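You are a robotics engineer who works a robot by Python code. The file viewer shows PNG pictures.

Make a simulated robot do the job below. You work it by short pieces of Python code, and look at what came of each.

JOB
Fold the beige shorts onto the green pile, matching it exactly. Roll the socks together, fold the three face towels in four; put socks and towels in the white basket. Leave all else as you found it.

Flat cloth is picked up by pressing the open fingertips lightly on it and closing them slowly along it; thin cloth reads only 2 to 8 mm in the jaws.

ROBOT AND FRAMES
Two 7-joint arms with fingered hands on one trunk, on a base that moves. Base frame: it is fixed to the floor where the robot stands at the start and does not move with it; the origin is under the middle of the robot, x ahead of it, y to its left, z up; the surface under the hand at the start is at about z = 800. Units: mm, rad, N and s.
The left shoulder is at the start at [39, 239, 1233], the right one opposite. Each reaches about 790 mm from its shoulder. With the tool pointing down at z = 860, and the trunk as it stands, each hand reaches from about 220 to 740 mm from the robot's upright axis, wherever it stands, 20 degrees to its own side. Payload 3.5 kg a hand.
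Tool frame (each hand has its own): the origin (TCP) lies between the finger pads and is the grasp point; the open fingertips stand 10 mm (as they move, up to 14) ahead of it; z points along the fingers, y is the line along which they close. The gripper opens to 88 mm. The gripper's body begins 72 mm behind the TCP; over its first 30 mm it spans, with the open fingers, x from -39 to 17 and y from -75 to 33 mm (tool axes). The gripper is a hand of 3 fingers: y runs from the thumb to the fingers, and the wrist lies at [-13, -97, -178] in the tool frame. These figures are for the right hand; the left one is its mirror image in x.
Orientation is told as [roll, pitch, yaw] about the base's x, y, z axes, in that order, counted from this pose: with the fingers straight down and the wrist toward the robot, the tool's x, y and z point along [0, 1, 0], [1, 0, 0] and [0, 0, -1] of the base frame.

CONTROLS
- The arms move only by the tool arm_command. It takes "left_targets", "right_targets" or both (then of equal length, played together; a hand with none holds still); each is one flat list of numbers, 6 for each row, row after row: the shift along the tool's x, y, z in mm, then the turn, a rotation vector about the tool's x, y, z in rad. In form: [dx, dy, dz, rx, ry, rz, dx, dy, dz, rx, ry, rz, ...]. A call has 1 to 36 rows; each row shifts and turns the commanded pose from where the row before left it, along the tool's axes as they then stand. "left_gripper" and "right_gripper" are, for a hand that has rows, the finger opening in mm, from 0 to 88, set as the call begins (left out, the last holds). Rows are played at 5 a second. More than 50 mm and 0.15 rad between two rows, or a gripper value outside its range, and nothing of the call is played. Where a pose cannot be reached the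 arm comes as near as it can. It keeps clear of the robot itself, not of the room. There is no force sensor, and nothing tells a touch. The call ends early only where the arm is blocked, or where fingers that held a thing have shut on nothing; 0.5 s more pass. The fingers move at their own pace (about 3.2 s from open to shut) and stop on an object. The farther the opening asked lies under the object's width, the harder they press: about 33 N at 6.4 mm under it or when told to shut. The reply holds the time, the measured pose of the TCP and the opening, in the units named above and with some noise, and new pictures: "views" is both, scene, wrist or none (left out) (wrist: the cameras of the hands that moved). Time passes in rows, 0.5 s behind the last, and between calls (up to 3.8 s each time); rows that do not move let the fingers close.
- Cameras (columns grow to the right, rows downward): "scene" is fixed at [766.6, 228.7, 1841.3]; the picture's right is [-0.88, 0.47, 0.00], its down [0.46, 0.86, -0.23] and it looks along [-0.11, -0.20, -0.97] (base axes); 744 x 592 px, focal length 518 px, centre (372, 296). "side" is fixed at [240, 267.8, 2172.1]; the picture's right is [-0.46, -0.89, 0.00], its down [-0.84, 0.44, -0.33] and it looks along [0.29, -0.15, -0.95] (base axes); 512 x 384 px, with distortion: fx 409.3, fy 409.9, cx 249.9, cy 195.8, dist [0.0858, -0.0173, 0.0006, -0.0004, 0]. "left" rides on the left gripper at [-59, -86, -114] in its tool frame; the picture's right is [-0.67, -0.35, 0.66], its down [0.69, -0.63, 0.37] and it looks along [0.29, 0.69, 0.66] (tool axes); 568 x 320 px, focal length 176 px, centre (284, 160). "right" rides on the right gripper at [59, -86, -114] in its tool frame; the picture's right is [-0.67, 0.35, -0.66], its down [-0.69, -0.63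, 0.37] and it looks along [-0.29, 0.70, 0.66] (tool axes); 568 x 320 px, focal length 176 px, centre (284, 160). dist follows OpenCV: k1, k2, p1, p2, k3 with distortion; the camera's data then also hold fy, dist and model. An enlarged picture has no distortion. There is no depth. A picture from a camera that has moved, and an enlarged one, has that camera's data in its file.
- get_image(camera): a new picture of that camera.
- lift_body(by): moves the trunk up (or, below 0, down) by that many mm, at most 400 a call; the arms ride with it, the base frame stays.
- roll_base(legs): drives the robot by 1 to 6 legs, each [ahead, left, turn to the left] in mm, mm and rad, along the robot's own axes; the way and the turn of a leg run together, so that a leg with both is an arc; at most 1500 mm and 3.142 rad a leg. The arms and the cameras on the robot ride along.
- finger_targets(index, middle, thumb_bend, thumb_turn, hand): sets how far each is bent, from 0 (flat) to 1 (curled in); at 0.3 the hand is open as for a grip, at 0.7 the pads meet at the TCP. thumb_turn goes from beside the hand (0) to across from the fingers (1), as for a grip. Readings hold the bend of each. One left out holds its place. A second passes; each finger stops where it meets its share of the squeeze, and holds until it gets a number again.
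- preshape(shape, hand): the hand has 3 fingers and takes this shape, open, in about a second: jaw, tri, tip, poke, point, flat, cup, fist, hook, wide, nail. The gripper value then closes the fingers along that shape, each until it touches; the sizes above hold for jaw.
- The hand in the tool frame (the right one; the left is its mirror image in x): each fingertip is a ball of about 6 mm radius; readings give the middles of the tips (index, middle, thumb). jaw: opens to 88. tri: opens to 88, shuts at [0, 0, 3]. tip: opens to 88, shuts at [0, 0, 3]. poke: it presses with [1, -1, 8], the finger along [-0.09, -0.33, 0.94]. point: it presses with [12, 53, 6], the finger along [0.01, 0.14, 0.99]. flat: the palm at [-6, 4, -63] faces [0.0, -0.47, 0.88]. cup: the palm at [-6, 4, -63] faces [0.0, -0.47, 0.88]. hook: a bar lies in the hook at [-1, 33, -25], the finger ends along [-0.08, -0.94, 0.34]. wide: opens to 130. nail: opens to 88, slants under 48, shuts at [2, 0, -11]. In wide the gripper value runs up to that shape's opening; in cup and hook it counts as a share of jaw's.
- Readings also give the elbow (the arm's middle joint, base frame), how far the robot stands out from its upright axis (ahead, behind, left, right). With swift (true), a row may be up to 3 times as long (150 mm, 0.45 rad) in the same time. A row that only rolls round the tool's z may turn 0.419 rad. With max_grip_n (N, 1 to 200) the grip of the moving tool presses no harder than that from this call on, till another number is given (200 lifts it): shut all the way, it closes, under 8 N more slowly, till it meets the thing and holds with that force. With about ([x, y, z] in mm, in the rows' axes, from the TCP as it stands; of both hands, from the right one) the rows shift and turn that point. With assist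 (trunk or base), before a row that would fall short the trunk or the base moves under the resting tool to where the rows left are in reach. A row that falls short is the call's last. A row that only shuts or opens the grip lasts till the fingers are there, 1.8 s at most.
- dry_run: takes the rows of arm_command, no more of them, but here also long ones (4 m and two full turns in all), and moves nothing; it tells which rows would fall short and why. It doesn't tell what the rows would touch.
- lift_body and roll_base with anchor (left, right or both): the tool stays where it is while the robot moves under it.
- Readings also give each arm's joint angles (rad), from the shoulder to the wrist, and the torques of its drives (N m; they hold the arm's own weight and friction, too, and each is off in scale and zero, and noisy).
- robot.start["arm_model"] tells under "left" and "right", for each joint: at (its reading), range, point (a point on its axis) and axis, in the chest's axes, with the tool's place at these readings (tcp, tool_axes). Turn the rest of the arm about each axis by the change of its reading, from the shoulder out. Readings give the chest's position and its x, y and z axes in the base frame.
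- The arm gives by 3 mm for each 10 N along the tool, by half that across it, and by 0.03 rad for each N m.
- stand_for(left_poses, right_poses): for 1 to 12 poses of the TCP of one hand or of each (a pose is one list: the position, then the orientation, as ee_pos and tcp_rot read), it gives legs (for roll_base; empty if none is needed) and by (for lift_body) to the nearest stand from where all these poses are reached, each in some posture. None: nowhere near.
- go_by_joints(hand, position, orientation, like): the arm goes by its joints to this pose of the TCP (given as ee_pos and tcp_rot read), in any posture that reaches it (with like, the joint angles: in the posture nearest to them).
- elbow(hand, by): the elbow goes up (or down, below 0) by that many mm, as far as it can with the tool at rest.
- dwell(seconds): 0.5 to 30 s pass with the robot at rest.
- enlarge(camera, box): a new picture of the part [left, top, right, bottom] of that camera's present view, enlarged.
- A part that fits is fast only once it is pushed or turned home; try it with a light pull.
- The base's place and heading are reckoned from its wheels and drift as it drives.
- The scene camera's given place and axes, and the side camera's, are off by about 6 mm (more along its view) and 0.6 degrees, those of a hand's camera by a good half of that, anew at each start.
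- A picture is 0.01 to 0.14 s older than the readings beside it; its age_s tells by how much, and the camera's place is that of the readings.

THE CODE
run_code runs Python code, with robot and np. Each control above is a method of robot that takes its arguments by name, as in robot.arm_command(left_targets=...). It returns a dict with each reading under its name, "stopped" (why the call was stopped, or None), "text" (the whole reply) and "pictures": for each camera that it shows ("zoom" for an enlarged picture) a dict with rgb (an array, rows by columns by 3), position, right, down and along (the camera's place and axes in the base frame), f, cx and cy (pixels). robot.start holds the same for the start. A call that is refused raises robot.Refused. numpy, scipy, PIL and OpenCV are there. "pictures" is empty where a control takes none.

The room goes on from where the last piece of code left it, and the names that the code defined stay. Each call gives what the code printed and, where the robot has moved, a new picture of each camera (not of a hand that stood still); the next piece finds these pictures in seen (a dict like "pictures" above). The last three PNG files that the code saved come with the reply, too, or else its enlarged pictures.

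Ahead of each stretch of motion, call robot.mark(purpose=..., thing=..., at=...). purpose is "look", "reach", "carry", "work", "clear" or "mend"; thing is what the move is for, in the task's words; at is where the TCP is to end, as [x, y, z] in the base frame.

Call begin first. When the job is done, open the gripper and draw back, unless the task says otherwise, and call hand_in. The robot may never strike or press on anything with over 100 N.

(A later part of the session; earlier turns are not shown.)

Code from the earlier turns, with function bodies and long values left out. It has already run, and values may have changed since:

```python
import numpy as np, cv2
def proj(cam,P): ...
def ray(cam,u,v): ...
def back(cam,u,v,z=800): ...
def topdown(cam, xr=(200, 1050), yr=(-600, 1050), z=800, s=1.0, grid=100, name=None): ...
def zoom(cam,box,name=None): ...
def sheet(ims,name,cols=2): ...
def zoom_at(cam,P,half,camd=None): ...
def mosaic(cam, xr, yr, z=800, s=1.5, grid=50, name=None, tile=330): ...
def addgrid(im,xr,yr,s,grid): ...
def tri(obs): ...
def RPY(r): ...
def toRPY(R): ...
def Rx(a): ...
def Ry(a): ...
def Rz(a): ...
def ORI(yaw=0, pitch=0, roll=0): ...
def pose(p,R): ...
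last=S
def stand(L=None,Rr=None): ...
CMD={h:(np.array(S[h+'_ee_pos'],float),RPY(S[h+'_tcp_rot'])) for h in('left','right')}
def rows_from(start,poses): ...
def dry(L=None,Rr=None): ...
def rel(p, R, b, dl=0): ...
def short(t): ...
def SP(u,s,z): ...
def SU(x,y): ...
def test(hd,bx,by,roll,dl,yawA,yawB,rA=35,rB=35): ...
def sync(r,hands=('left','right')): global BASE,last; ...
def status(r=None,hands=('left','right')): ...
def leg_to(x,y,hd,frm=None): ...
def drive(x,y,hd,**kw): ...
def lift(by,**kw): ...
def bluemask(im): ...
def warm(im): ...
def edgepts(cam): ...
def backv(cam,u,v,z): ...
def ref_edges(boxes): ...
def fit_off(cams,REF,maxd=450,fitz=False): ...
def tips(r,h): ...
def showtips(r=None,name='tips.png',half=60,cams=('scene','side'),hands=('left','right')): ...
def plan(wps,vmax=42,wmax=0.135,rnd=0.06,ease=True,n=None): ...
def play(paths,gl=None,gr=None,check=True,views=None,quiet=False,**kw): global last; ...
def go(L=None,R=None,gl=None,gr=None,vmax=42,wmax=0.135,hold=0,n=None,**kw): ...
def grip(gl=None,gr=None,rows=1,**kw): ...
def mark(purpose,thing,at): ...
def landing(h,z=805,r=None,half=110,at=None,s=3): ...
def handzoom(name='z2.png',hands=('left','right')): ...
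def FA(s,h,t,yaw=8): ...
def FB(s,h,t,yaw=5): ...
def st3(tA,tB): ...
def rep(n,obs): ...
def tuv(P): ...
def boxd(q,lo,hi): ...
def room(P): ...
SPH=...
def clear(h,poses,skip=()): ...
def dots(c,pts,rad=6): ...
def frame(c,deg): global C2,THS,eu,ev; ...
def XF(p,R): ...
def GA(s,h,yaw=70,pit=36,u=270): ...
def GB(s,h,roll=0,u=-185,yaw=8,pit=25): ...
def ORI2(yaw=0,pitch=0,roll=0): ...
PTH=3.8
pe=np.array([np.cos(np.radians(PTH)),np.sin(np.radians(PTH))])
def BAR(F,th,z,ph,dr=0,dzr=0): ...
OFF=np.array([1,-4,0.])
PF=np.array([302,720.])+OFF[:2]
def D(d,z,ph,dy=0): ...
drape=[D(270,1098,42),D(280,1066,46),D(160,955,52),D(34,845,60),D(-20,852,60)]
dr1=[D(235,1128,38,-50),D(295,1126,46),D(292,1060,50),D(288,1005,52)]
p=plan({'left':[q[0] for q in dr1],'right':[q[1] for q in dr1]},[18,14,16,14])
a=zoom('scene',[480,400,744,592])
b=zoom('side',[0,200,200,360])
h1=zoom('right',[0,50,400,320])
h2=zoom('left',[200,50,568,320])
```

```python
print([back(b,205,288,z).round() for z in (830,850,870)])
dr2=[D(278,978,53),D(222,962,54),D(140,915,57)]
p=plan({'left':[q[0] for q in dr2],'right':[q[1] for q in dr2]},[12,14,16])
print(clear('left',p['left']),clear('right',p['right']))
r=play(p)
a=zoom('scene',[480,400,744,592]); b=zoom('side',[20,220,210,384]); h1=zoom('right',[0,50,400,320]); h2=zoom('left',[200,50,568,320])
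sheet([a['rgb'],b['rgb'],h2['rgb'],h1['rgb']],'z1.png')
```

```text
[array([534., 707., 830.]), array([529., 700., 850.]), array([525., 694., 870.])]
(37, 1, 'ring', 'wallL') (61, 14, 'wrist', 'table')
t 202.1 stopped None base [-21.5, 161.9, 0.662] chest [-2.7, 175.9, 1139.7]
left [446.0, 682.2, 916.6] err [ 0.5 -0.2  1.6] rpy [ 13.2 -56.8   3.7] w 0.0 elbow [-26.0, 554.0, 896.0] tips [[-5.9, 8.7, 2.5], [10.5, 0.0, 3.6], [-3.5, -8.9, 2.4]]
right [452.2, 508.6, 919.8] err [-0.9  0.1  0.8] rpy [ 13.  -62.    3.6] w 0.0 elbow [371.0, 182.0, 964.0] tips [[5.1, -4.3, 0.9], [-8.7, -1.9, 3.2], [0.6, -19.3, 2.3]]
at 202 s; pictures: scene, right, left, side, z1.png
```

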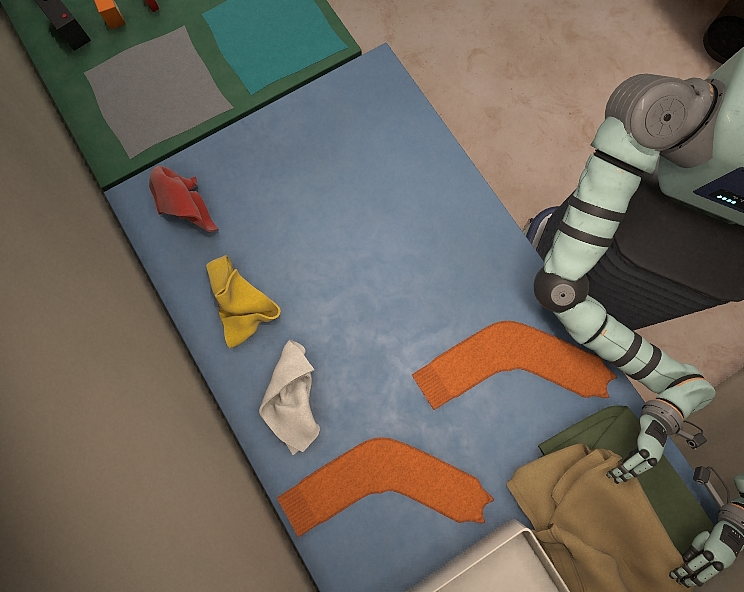

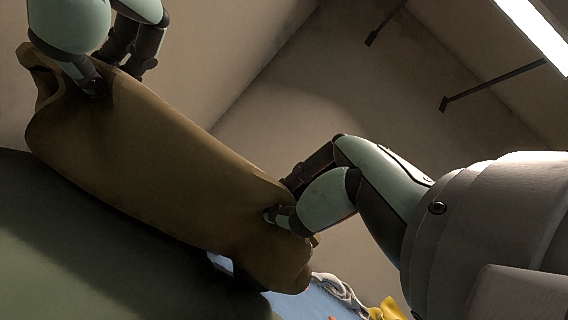

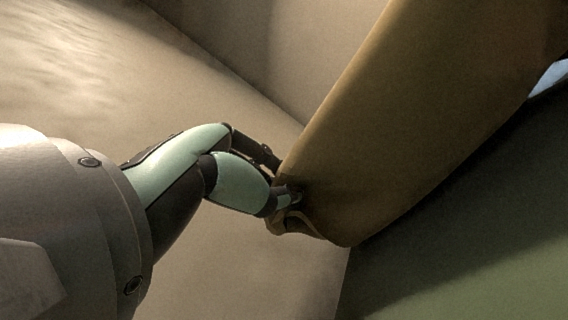

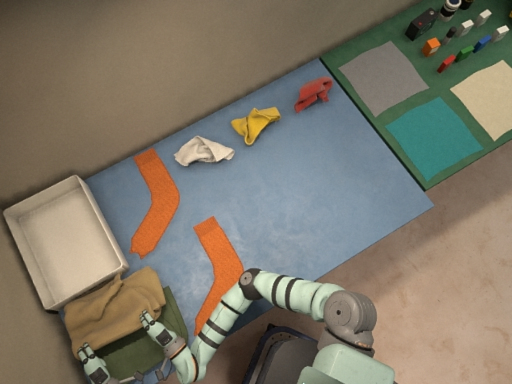

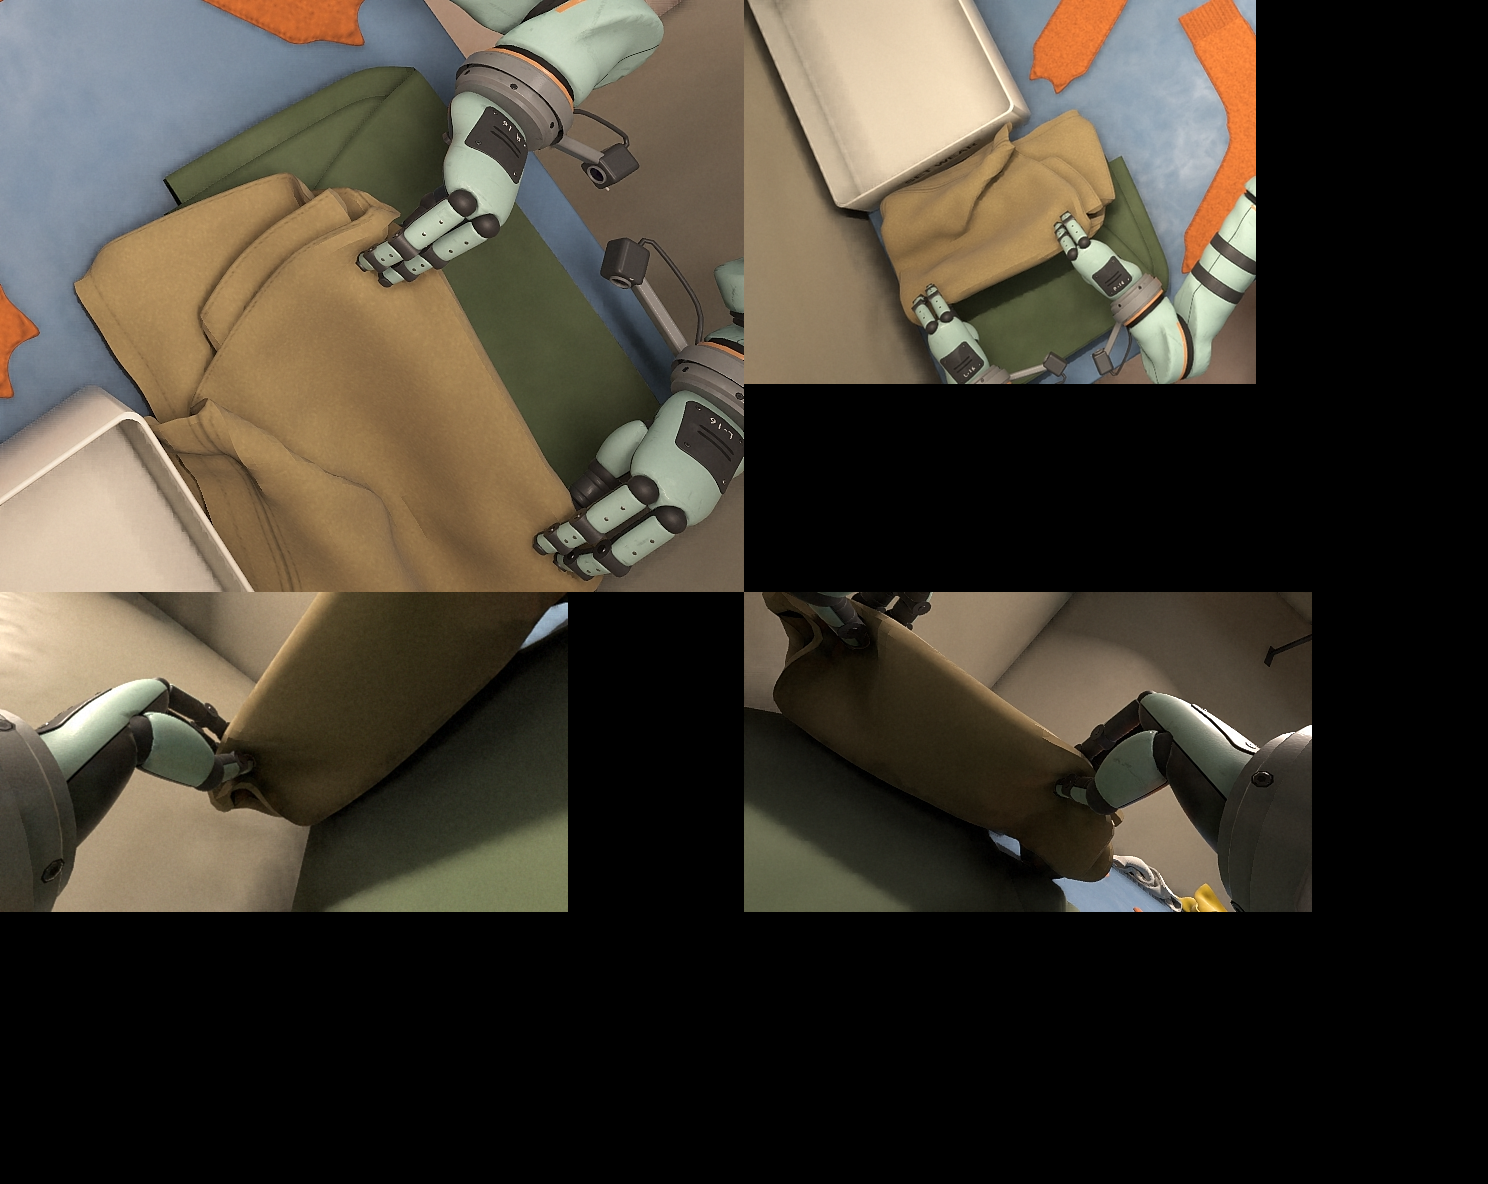

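```python
dr3=[D(85,880,59),D(46,853,60)]
p=plan({'left':[q[0] for q in dr3],'right':[q[1] for q in dr3]},[14,10])
print(clear('left',p['left']),clear('right',p['right']))
r=play(p)
PILE=np.array([[581,546],[570,741],[302,720],[319,444],[350,425],[510,426],[521,444],[515,525]],float)
def pilemap(name='pile.png',z=835):
    ims=[]
    for cam in ('scene','side'):
        xr,yr=(230,680),(380,830); m=addgrid(mosaic(cam,xr,yr,z=z,s=1.6,grid=0),xr,yr,1.6,50)
        P=PILE+([0,0] if cam=='scene' else [-2,2])
        cv2.polylines(m,[np.stack([(yr[1]-P[:,1])*1.6,(xr[1]-P[:,0])*1.6],1).astype(np.int32)],True,(255,0,0),1); ims.append(m)
    sheet(ims,name)
pilemap()
h1=zoom('right',[0,0,400,320]); h2=zoom('left',[168,0,568,320]); sheet([h2['rgb'],h1['rgb']],'z1.png')
```

```text
(29, 8, 'cam', 'table') (35, 9, 'ring', 'table')
t 204.9 stopped None base [-21.5, 161.9, 0.661] chest [-3.7, 175.4, 1139.9]
left [351.4, 675.4, 855.1] err [-0.3 -0.7  2.1] rpy [ 13.3 -59.8   3.6] w 0.0 elbow [-123.0, 548.0, 877.0] tips [[-5.9, 8.7, 2.5], [9.5, 0.7, 3.6], [-3.5, -8.9, 2.4]]
right [358.3, 502.8, 858.2] err [-1.   0.5  1.2] rpy [ 12.9 -65.1   3.6] w 0.0 elbow [288.0, 185.0, 909.0] tips [[5.1, -4.3, 0.9], [-8.7, -1.9, 3.2], [0.6, -19.3, 2.3]]
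at 205 s; pictures: scene, right, left, side, pile.png, z1.png
```

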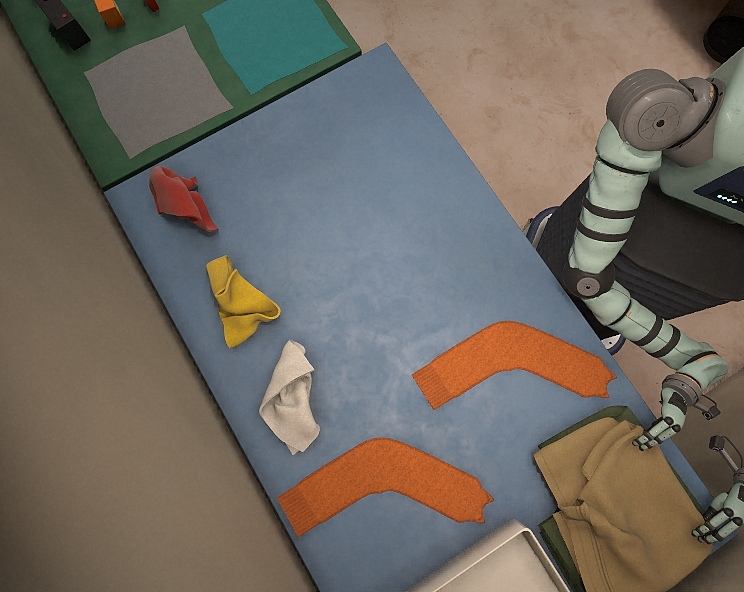

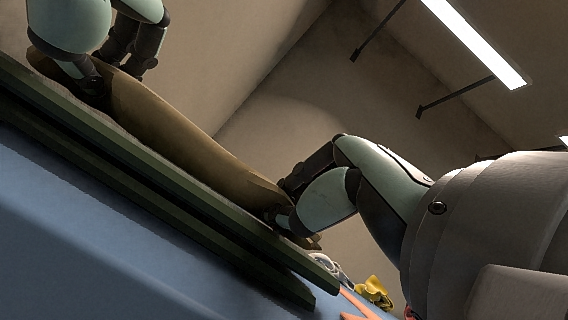

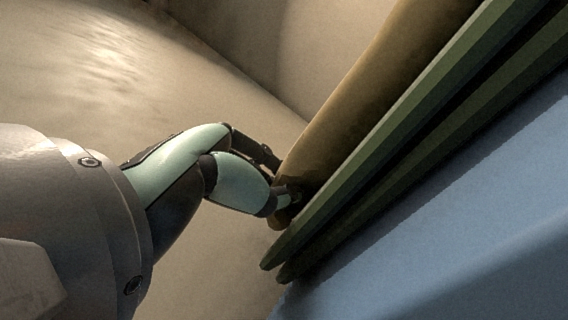

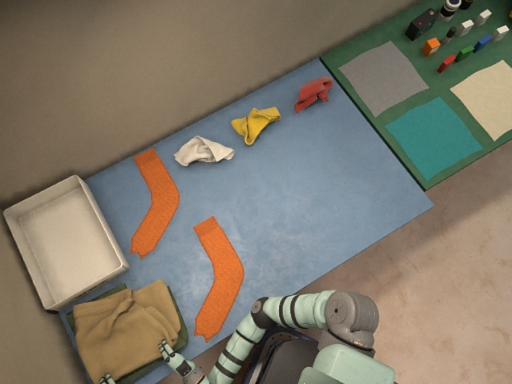

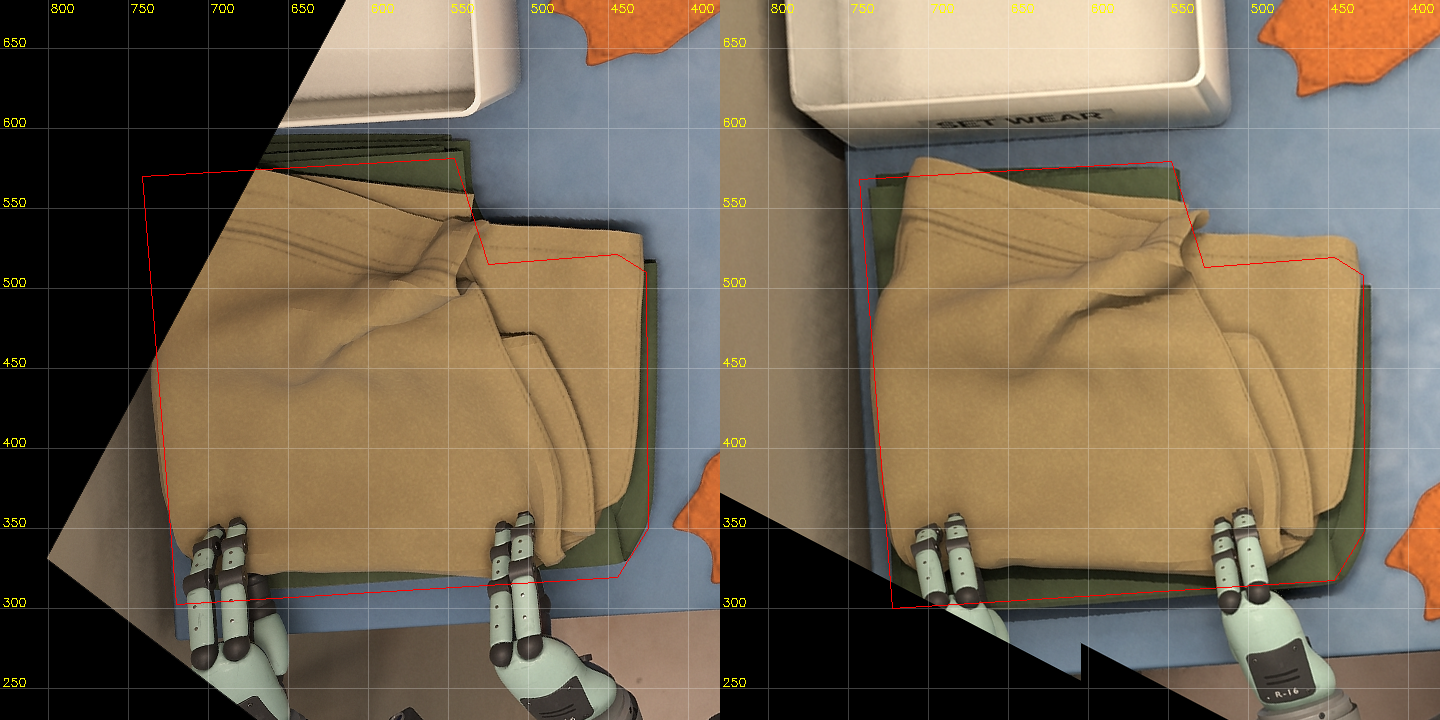

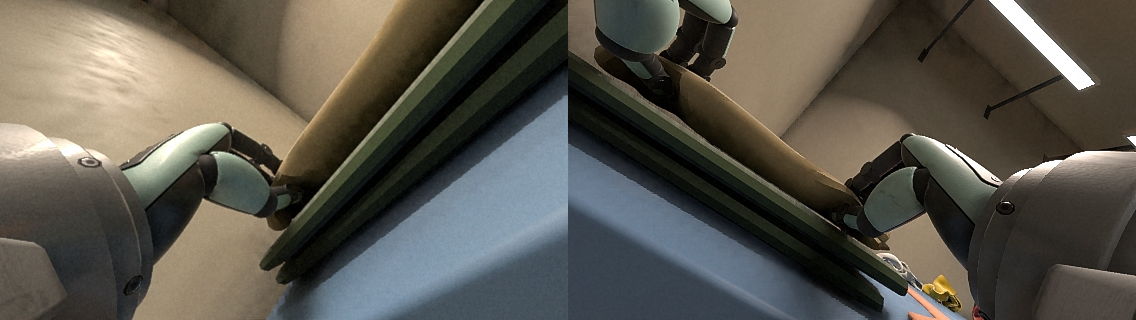

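```python
status()
h2=zoom('left',[220,160,400,320]); h1=zoom('right',[230,170,390,320]); a=zoom('scene',[600,390,744,570]); b=zoom('side',[60,265,200,384])
sheet([h2['rgb'],h1['rgb'],a['rgb'],b['rgb']],'z1.png')
lc=robot.get_image(camera='left')['pictures']['left']; rc=robot.get_image(camera='right')['pictures']['right']
for n,c,uv in [('L top edge a',lc,(262,262)),('L top edge b',lc,(380,120)),('L top edge c',lc,(485,0)),('R top edge',rc,(338,280)),('R top edge',rc,(150,152))]:
    o,d=ray(c,*uv); out=[]
    for x in (305,315,330):
        P=o+d*(x-o[0])/d[0]; out.append(P.round())
    print(n,out)
print(tips(last,'left').round(1),tips(last,'right').round(1))
```

```text
t 204.9 stopped None base [-21.5, 161.9, 0.661] chest [-3.7, 175.4, 1139.9]
left [351.4, 675.4, 855.1] err [-0.3 -0.7  2.1] rpy [ 13.3 -59.8   3.6] w 0.0 elbow [-123.0, 548.0, 877.0] tips [[-5.9, 8.7, 2.5], [9.5, 0.7, 3.6], [-3.5, -8.9, 2.4]]
right [358.3, 502.8, 858.2] err [-1.   0.5  1.2] rpy [ 12.9 -65.1   3.6] w 0.0 elbow [288.0, 185.0, 909.0] tips [[5.1, -4.3, 0.9], [-8.7, -1.9, 3.2], [0.6, -19.3, 2.3]]
L top edge a [array([305., 700., 832.]), array([315., 715., 832.]), array([330., 737., 833.])]
L top edge b [array([305., 589., 834.]), array([315., 590., 835.]), array([330., 590., 836.])]
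L top edge c [array([305., 551., 834.]), array([315., 547., 835.]), array([330., 540., 835.])]
R top edge [array([305., 458., 829.]), array([315., 451., 828.]), array([330., 440., 828.])]
R top edge [array([305., 575., 830.]), array([315., 580., 830.]), array([330., 588., 830.])]
[[359.4 670.7 860.7]
 [352.3 685.5 855. ]
 [349.8 672.4 845.8]] [[355.9 507.8 854.4]
 [362.6 495.3 854.3]
 [352.  503.5 839.8]]
at 205 s; pictures: z1.png
```

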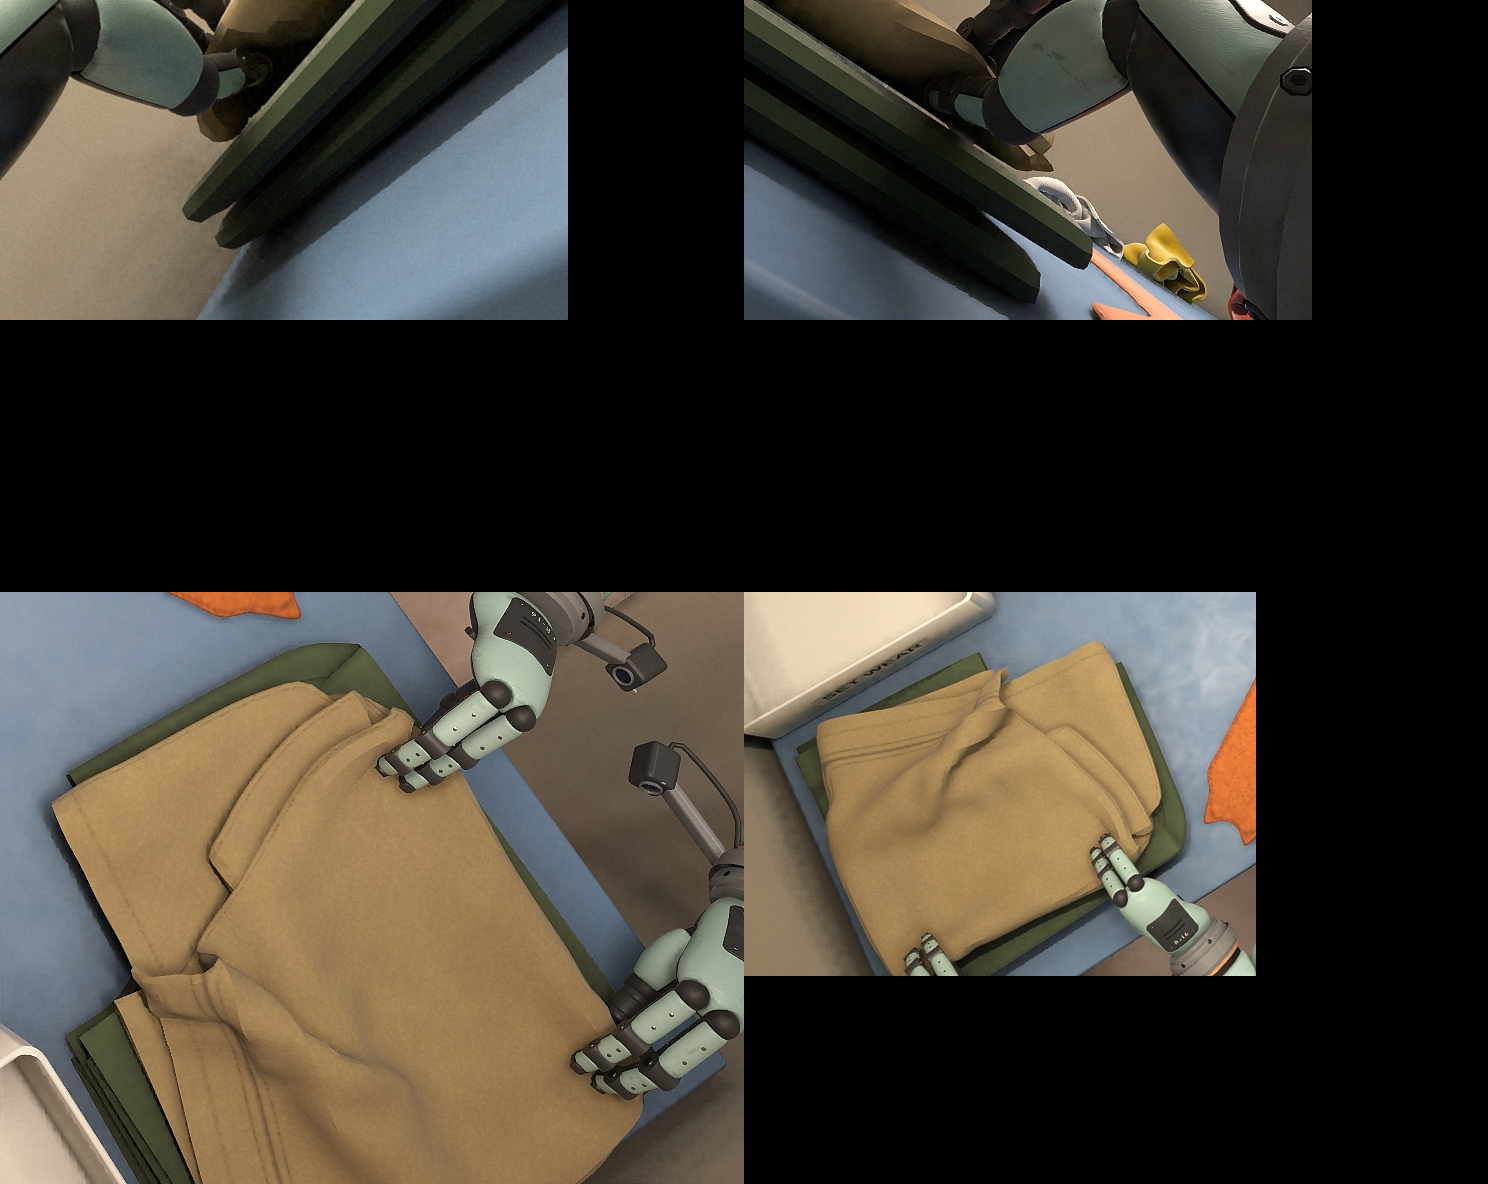

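```python
import inspect
print(CMD)
pilemap()
```

```text
{'left': (array([351.74864526, 676.14313628, 853.        ]), array([[-0.25896033,  0.49890073,  0.82706566],
       [ 0.95931684,  0.03313695,  0.28038035],
       [ 0.11247553,  0.8660254 , -0.48718503]])), 'right': (array([359.28909806, 502.2605852 , 857.        ]), array([[-0.26800197,  0.42168912,  0.86622932],
       [ 0.9587163 ,  0.02800856,  0.28298159],
       [ 0.09506842,  0.90630779, -0.41178658]]))}
at 205 s; pictures: pile.png
```

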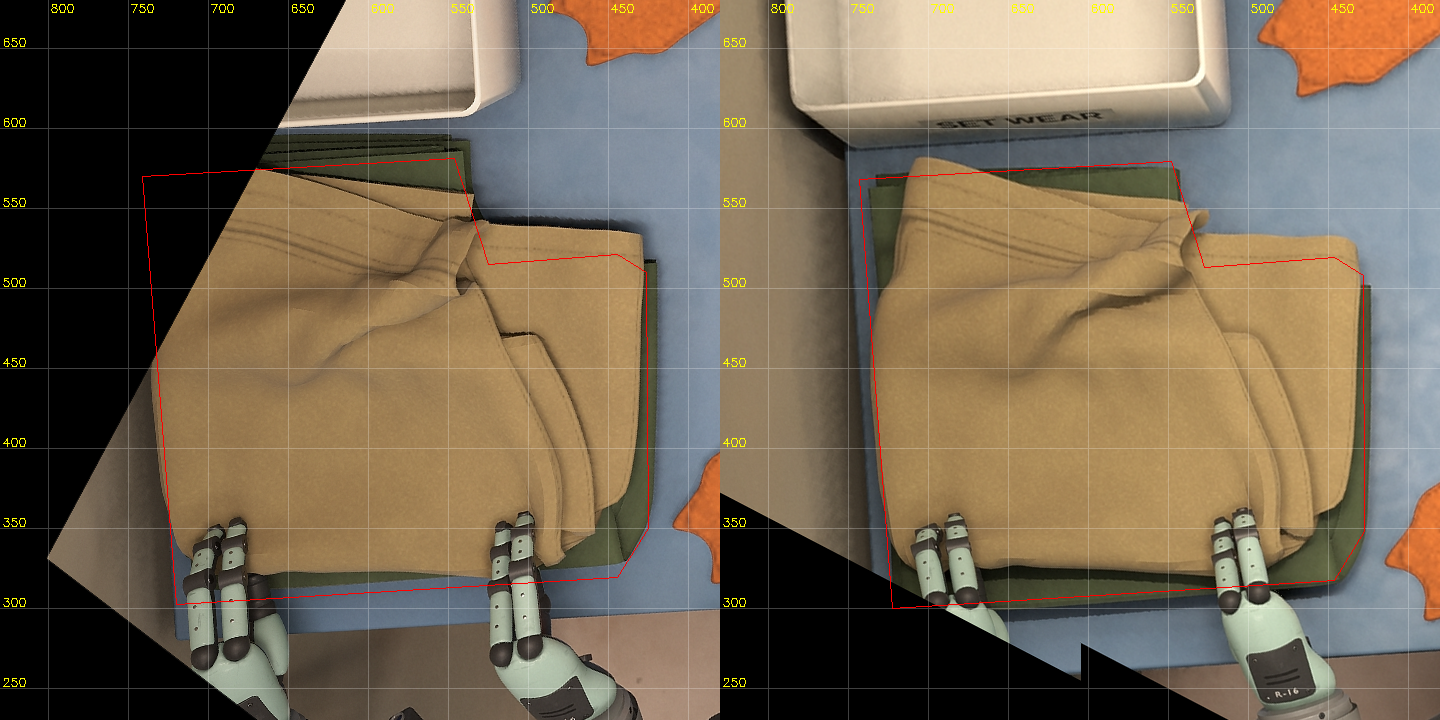

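```python
L,R=CMD['left'],CMD['right']
e3=np.array([pe[0],pe[1],0])
tl=L[0]-e3*18+[0,-1,0]; tr=R[0]-e3*11+[0,-1,-1]
mark('carry','beige shorts',tl)
r=go(L=[(tl,L[1])],R=[(tr,R[1])],vmax=8)
pilemap()
ims=[zoom_at('scene',[520,550,835],80)['rgb'],zoom_at('side',[520,550,835],80)['rgb']]
sheet(ims,'z.png')
```

```text
t 206.2 stopped None base [-21.5, 161.9, 0.661] chest [-3.8, 175.3, 1139.9]
left [334.1, 673.5, 854.2] err [ 0.3 -0.5  1.2] rpy [ 12.8 -60.2   3.9] w 0.0 elbow [-140.0, 546.0, 877.0] tips [[-5.9, 8.7, 2.5], [10.6, 0.8, 4.7], [-3.5, -8.9, 2.4]]
right [347.4, 500.6, 857.2] err [-0.9  0.1  1.2] rpy [ 12.9 -65.1   3.7] w 0.0 elbow [281.0, 184.0, 905.0] tips [[5.1, -4.3, 0.9], [-8.7, -1.9, 3.2], [0.6, -19.3, 2.3]]
at 206 s; pictures: scene, right, left, side, pile.png, z.png
```

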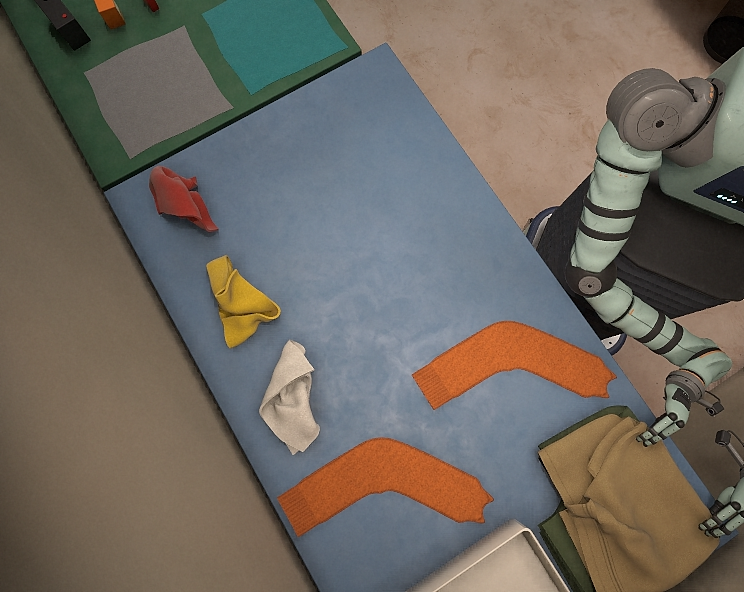

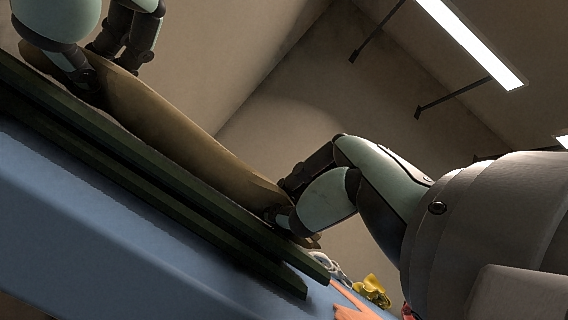

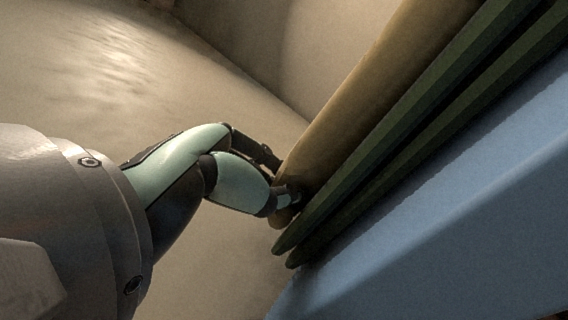

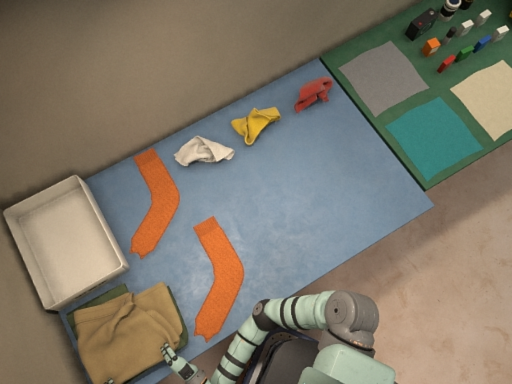

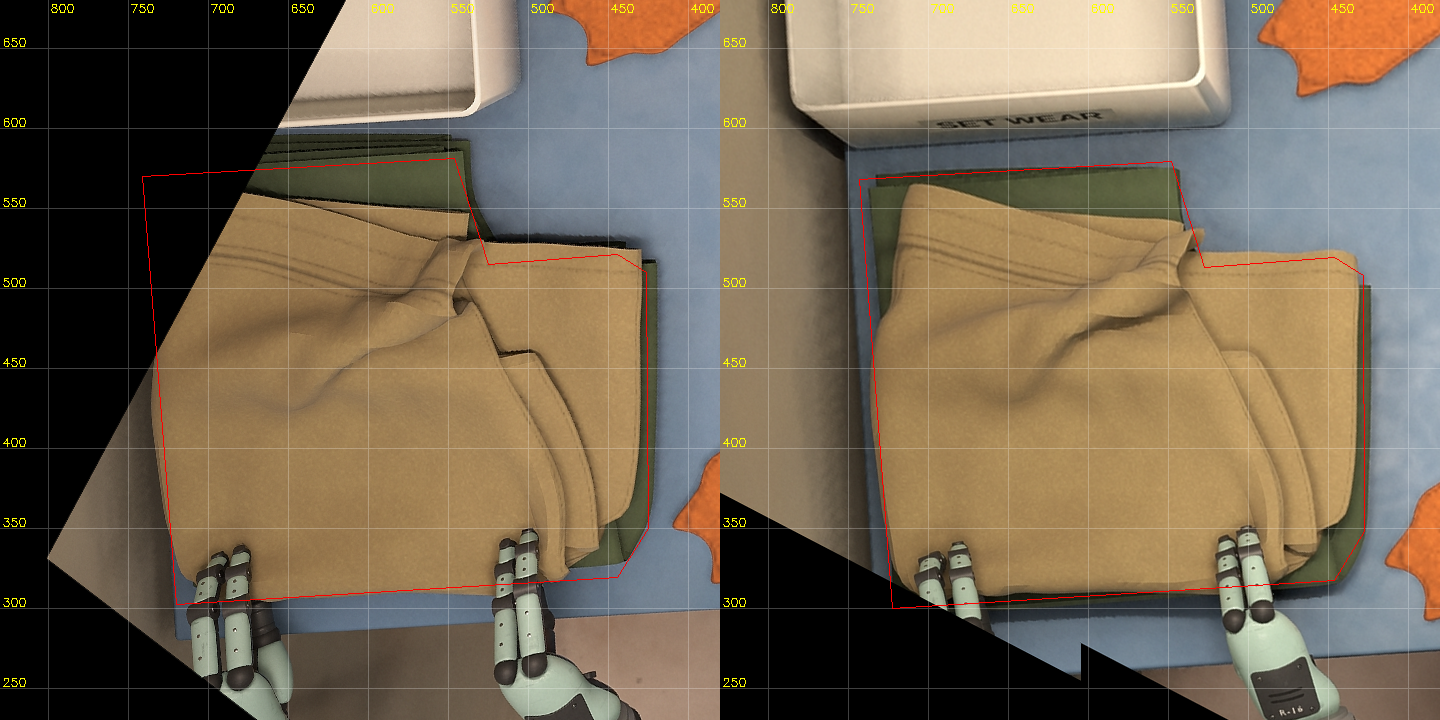

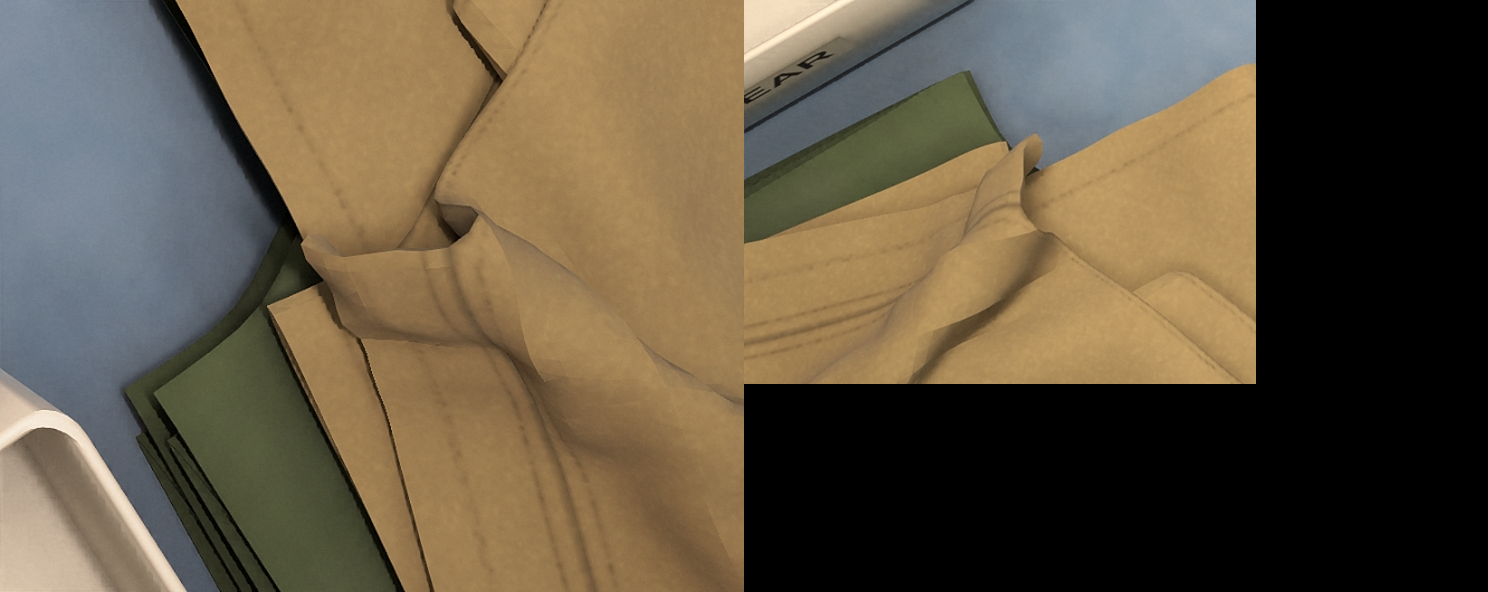

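```python
pa=zoom_at('scene',[520,550,835],60); pb=zoom_at('side',[520,550,835],60)
import copy
A=pa['rgb'].copy(); B=cv2.resize(pb['rgb'],None,fx=1.5,fy=1.5)
sheet([A,B],'z.png')
print(SPH)
L=CMD['left']
for yaw,pit in [(10,20),(10,30),(10,45),(0,55),(-10,45)]:
    Rr_=ORI(yaw,pit,0)
    t=dry(L=[(L[0]+[-50,0,20],L[1]),(np.array([330,660,930.]),ORI(5,45,5)),(np.array([536,556,880.]),Rr_),(np.array([536,556,835.]),Rr_),(np.array([585,556,835.]),Rr_)])
    print(yaw,pit,t[:600])
```

```text
{'cam': ((59, -86, -114), 22), 'wrist': ((-13, -97, -178), 55), 'ring': ((-11, -58, -128), 45), 'palm': ((-11, -20, -85), 30), 'knuckle': ((-10, 25, -60), 15)}
10 20 every row is in reach
left fingertips at the last pose, as now bent (base frame): [[594.0, 551.0, 836.0], [586.0, 566.0, 832.0], [578.0, 550.0, 831.0]]
10 30 every row is in reach
left fingertips at the last pose, as now bent (base frame): [[594.0, 551.0, 838.0], [587.0, 566.0, 832.0], [579.0, 551.0, 830.0]]
10 45 left hand would fall short: row 4, 5 (row 4: the arm would meet the other arm; short by 22.0 mm and 0.0 rad; another posture of the arm reaches the last pose; with assist the robot looks for a place from which the rows are in reach)
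left fingertips at the last pose, as now bent (base frame): [[594.0, 551.0, 840.0], [587.0, 566.0, 833.0], [581.0, 551.0, 828.0]]
0 55 every row is in reach
left fingertips at the last pose, as now bent (base frame): [[592.0, 550.0, 841.0], [590.0, 566.0, 834.0], [581.0, 552.0, 828.0]]
-10 45 left hand would fall short: row 5 (row 5: the arm is stretched; short by 5.0 mm and 0.0 rad; the last pose is in reach with the trunk moved by -100.0 mm; with assist the robot looks for a place from which the rows are in reach)
left fingertips at the last pose, as now bent (base frame): [[592.0, 548.0, 840.0], [591.0, 565.0, 833.0], [579.0, 553.0, 828.0]]
at 206 s; pictures: scene, side, z.png
```

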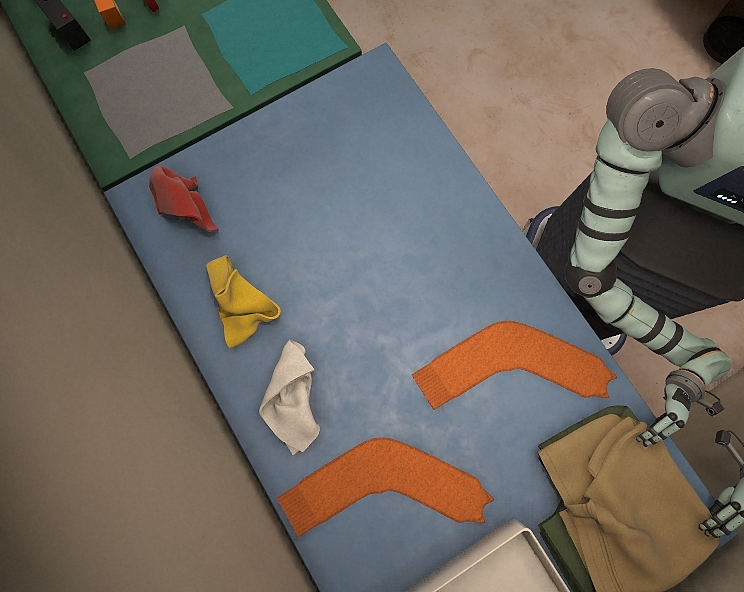

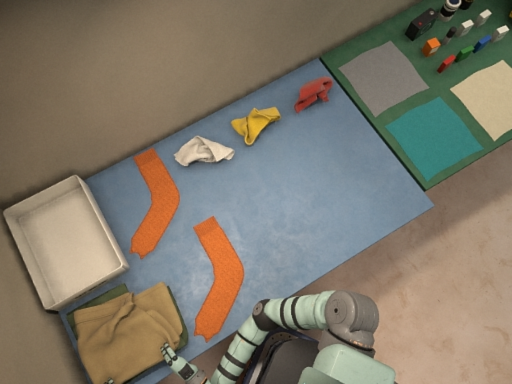

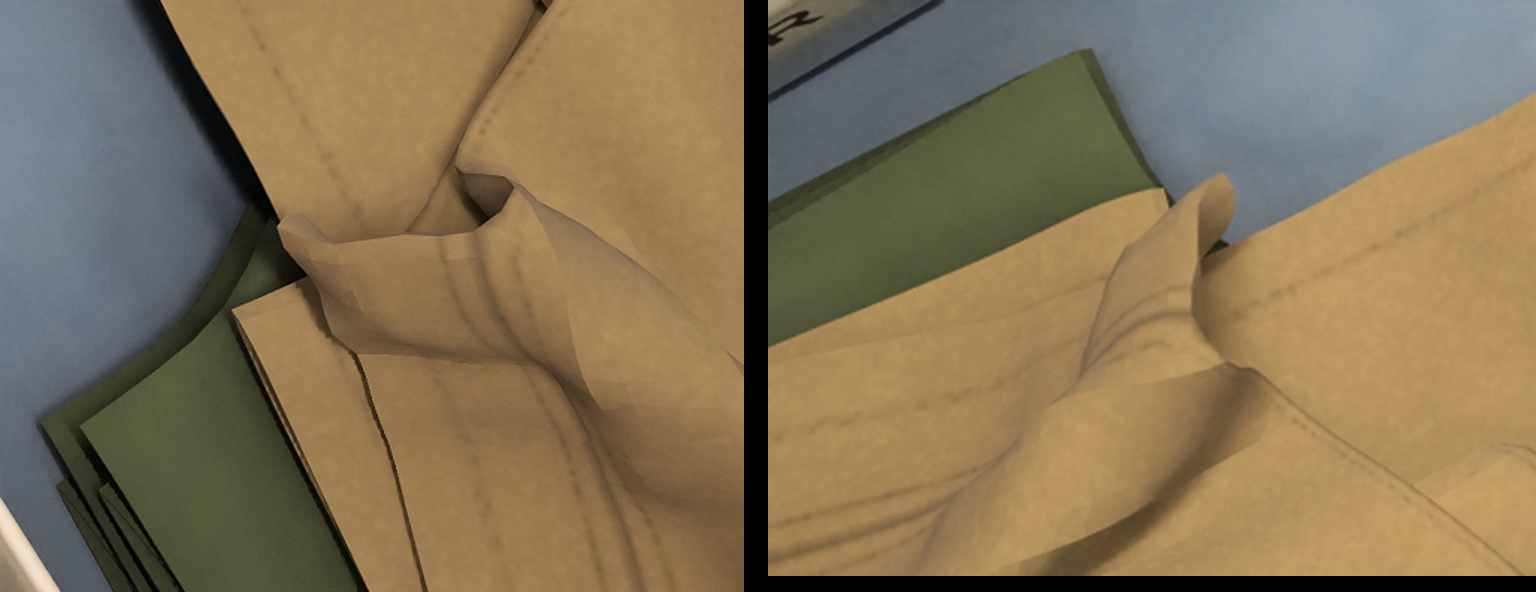

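```python
def T2(a,b): return tri([(pa,a),(pb,((b[0]-768)/1.5,b[1]/1.5))])
print('green corner',T2((81,427),(1083,50)))
print('2nd corner',T2((233,311),(1164,188)))
print('top tip',T2((280,228),(1224,173)),T2((297,213),(1236,200)))
print('band base',T2((330,340),(1126,247)),T2((360,354),(1112,275)))
print('seam edge',T2((477,228),(1191,290)))
print('ridge edge',T2((514,181),(1227,362)),T2((457,168),(1250,369)))
print('band crease',T2((535,362),(1085,368)))
```

```text
green corner (array([581.1, 549.7, 809. ]), [0.3, 0.3])
2nd corner (array([543.6, 542.8, 819.6]), [0.7, 0.7])
top tip (array([533.7, 524.3, 851. ]), [0.5, 0.5]) (array([528.3, 524.8, 847.2]), [0.7, 0.7])
band base (array([532.7, 551.5, 835.2]), [0.3, 0.3]) (array([528.7, 556.4, 835.2]), [0.1, 0.1])
seam edge (array([508. , 532.4, 884.4]), [0.6, 0.6])
ridge edge (array([493.7, 533.1, 872.7]), [1.3, 1.3]) (array([495.2, 534.2, 846.7]), [1.8, 1.8])
band crease (array([507.2, 561.8, 868.9]), [0.8, 0.8])
at 206 s; pictures: none, as the robot has not moved
```

```python
L=CMD['left']
t=L[0]+[-2,0,6]
mark('clear','beige shorts',t-e3*45)
p=plan({'left':[(t,L[1])]},vmax=2)
print(len(p['left']))
r=play(p,gl=28)
handzoom(hands=('left',))
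```

```text
5
t 208.3 stopped None base [-21.5, 161.9, 0.662] chest [-4.3, 175.6, 1139.9]
left [331.8, 673.8, 859.9] err [ 0.  -0.2  0.9] rpy [ 12.6 -60.2   4.1] w 27.5 elbow [-142.0, 546.0, 877.0] tips [[-5.0, 20.0, 3.2], [8.8, 20.2, 3.7], [0.0, -20.8, 2.4]]
at 208 s; pictures: scene, left, side, z2.png
```

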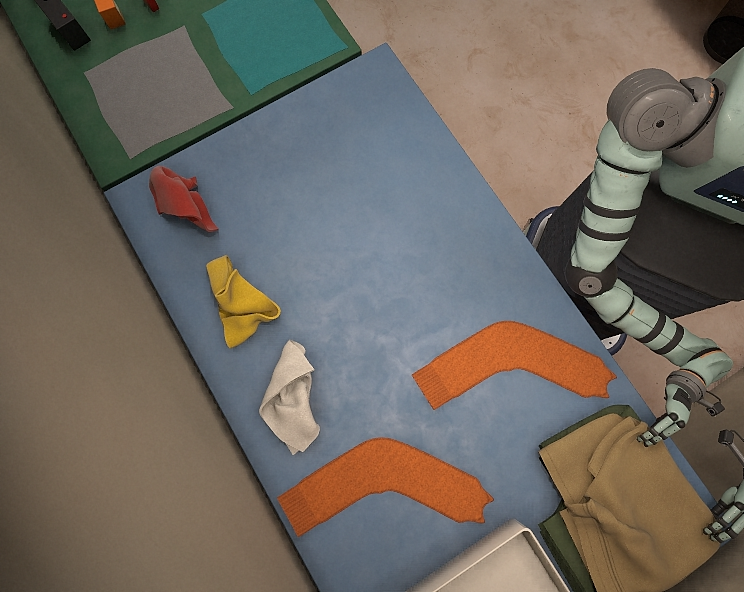

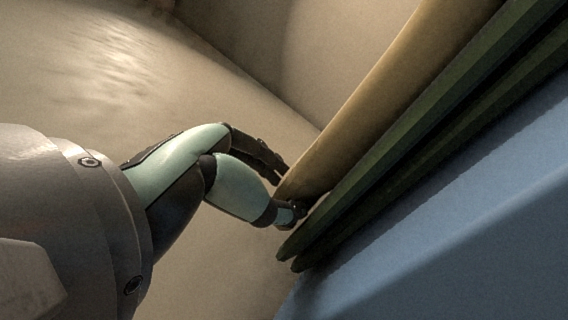

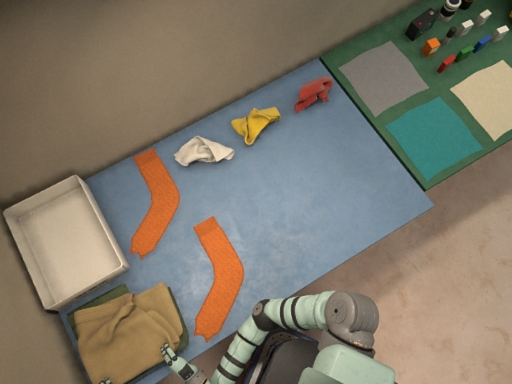

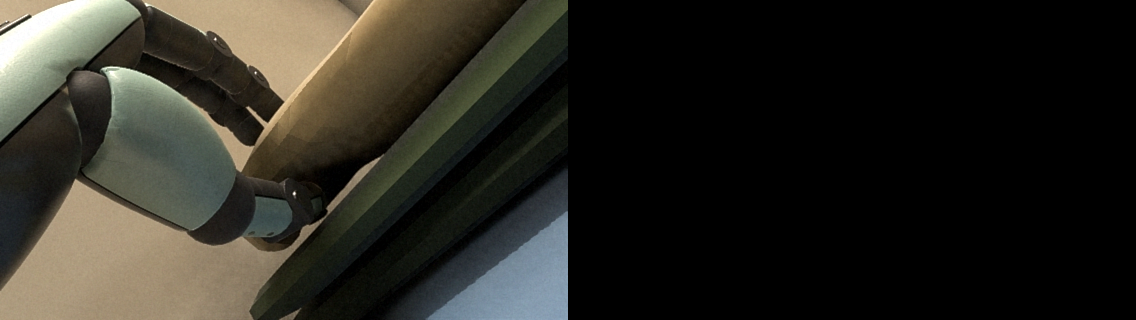

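```python
L=CMD['left']
Rw=ORI(12,18,0)
w=[(L[0]-e3*38+[0,0,-2],L[1]),(L[0]-e3*50+[0,-6,45],L[1])]
w2=[(np.array([340,650,945.]),ORI(8,42,5)),(np.array([500,575,935.]),Rw),(np.array([548,560,885.]),Rw)]
p=plan({'left':w+w2},vmax=[14,25,42,42,30])
print(len(p['left']),clear('left',p['left']))
print(dry(L=p['left']+[(np.array([545,560,835.]),Rw),(np.array([583,560,835.]),Rw)]))
mark('clear','beige shorts',w[-1][0])
P=p['left']
r=play({'left':P[:7]},quiet=True)
mark('reach','beige shorts',[545,560,835])
r=play({'left':P[7:]},gl=0,max_grip_n=10)
pilemap()
```

```text
16 (42, 2, 'ring', 'wallL')
every row is in reach
left fingertips at the last pose, as now bent (base frame): [[603.0, 559.0, 839.0], [601.0, 572.0, 838.0], [564.0, 556.0, 827.0]]
t 214.2 stopped None base [-21.5, 161.9, 0.661] chest [-2.9, 175.5, 1139.6]
left [547.6, 559.3, 886.0] err [-0.4 -0.7  1. ] rpy [  0.1 -18.   12.1] w 0.0 elbow [113.0, 545.0, 995.0] tips [[-4.9, 1.7, 3.2], [8.6, 0.6, 3.1], [1.3, -5.3, 4.1]]
at 215 s; pictures: scene, left, side, pile.png
```

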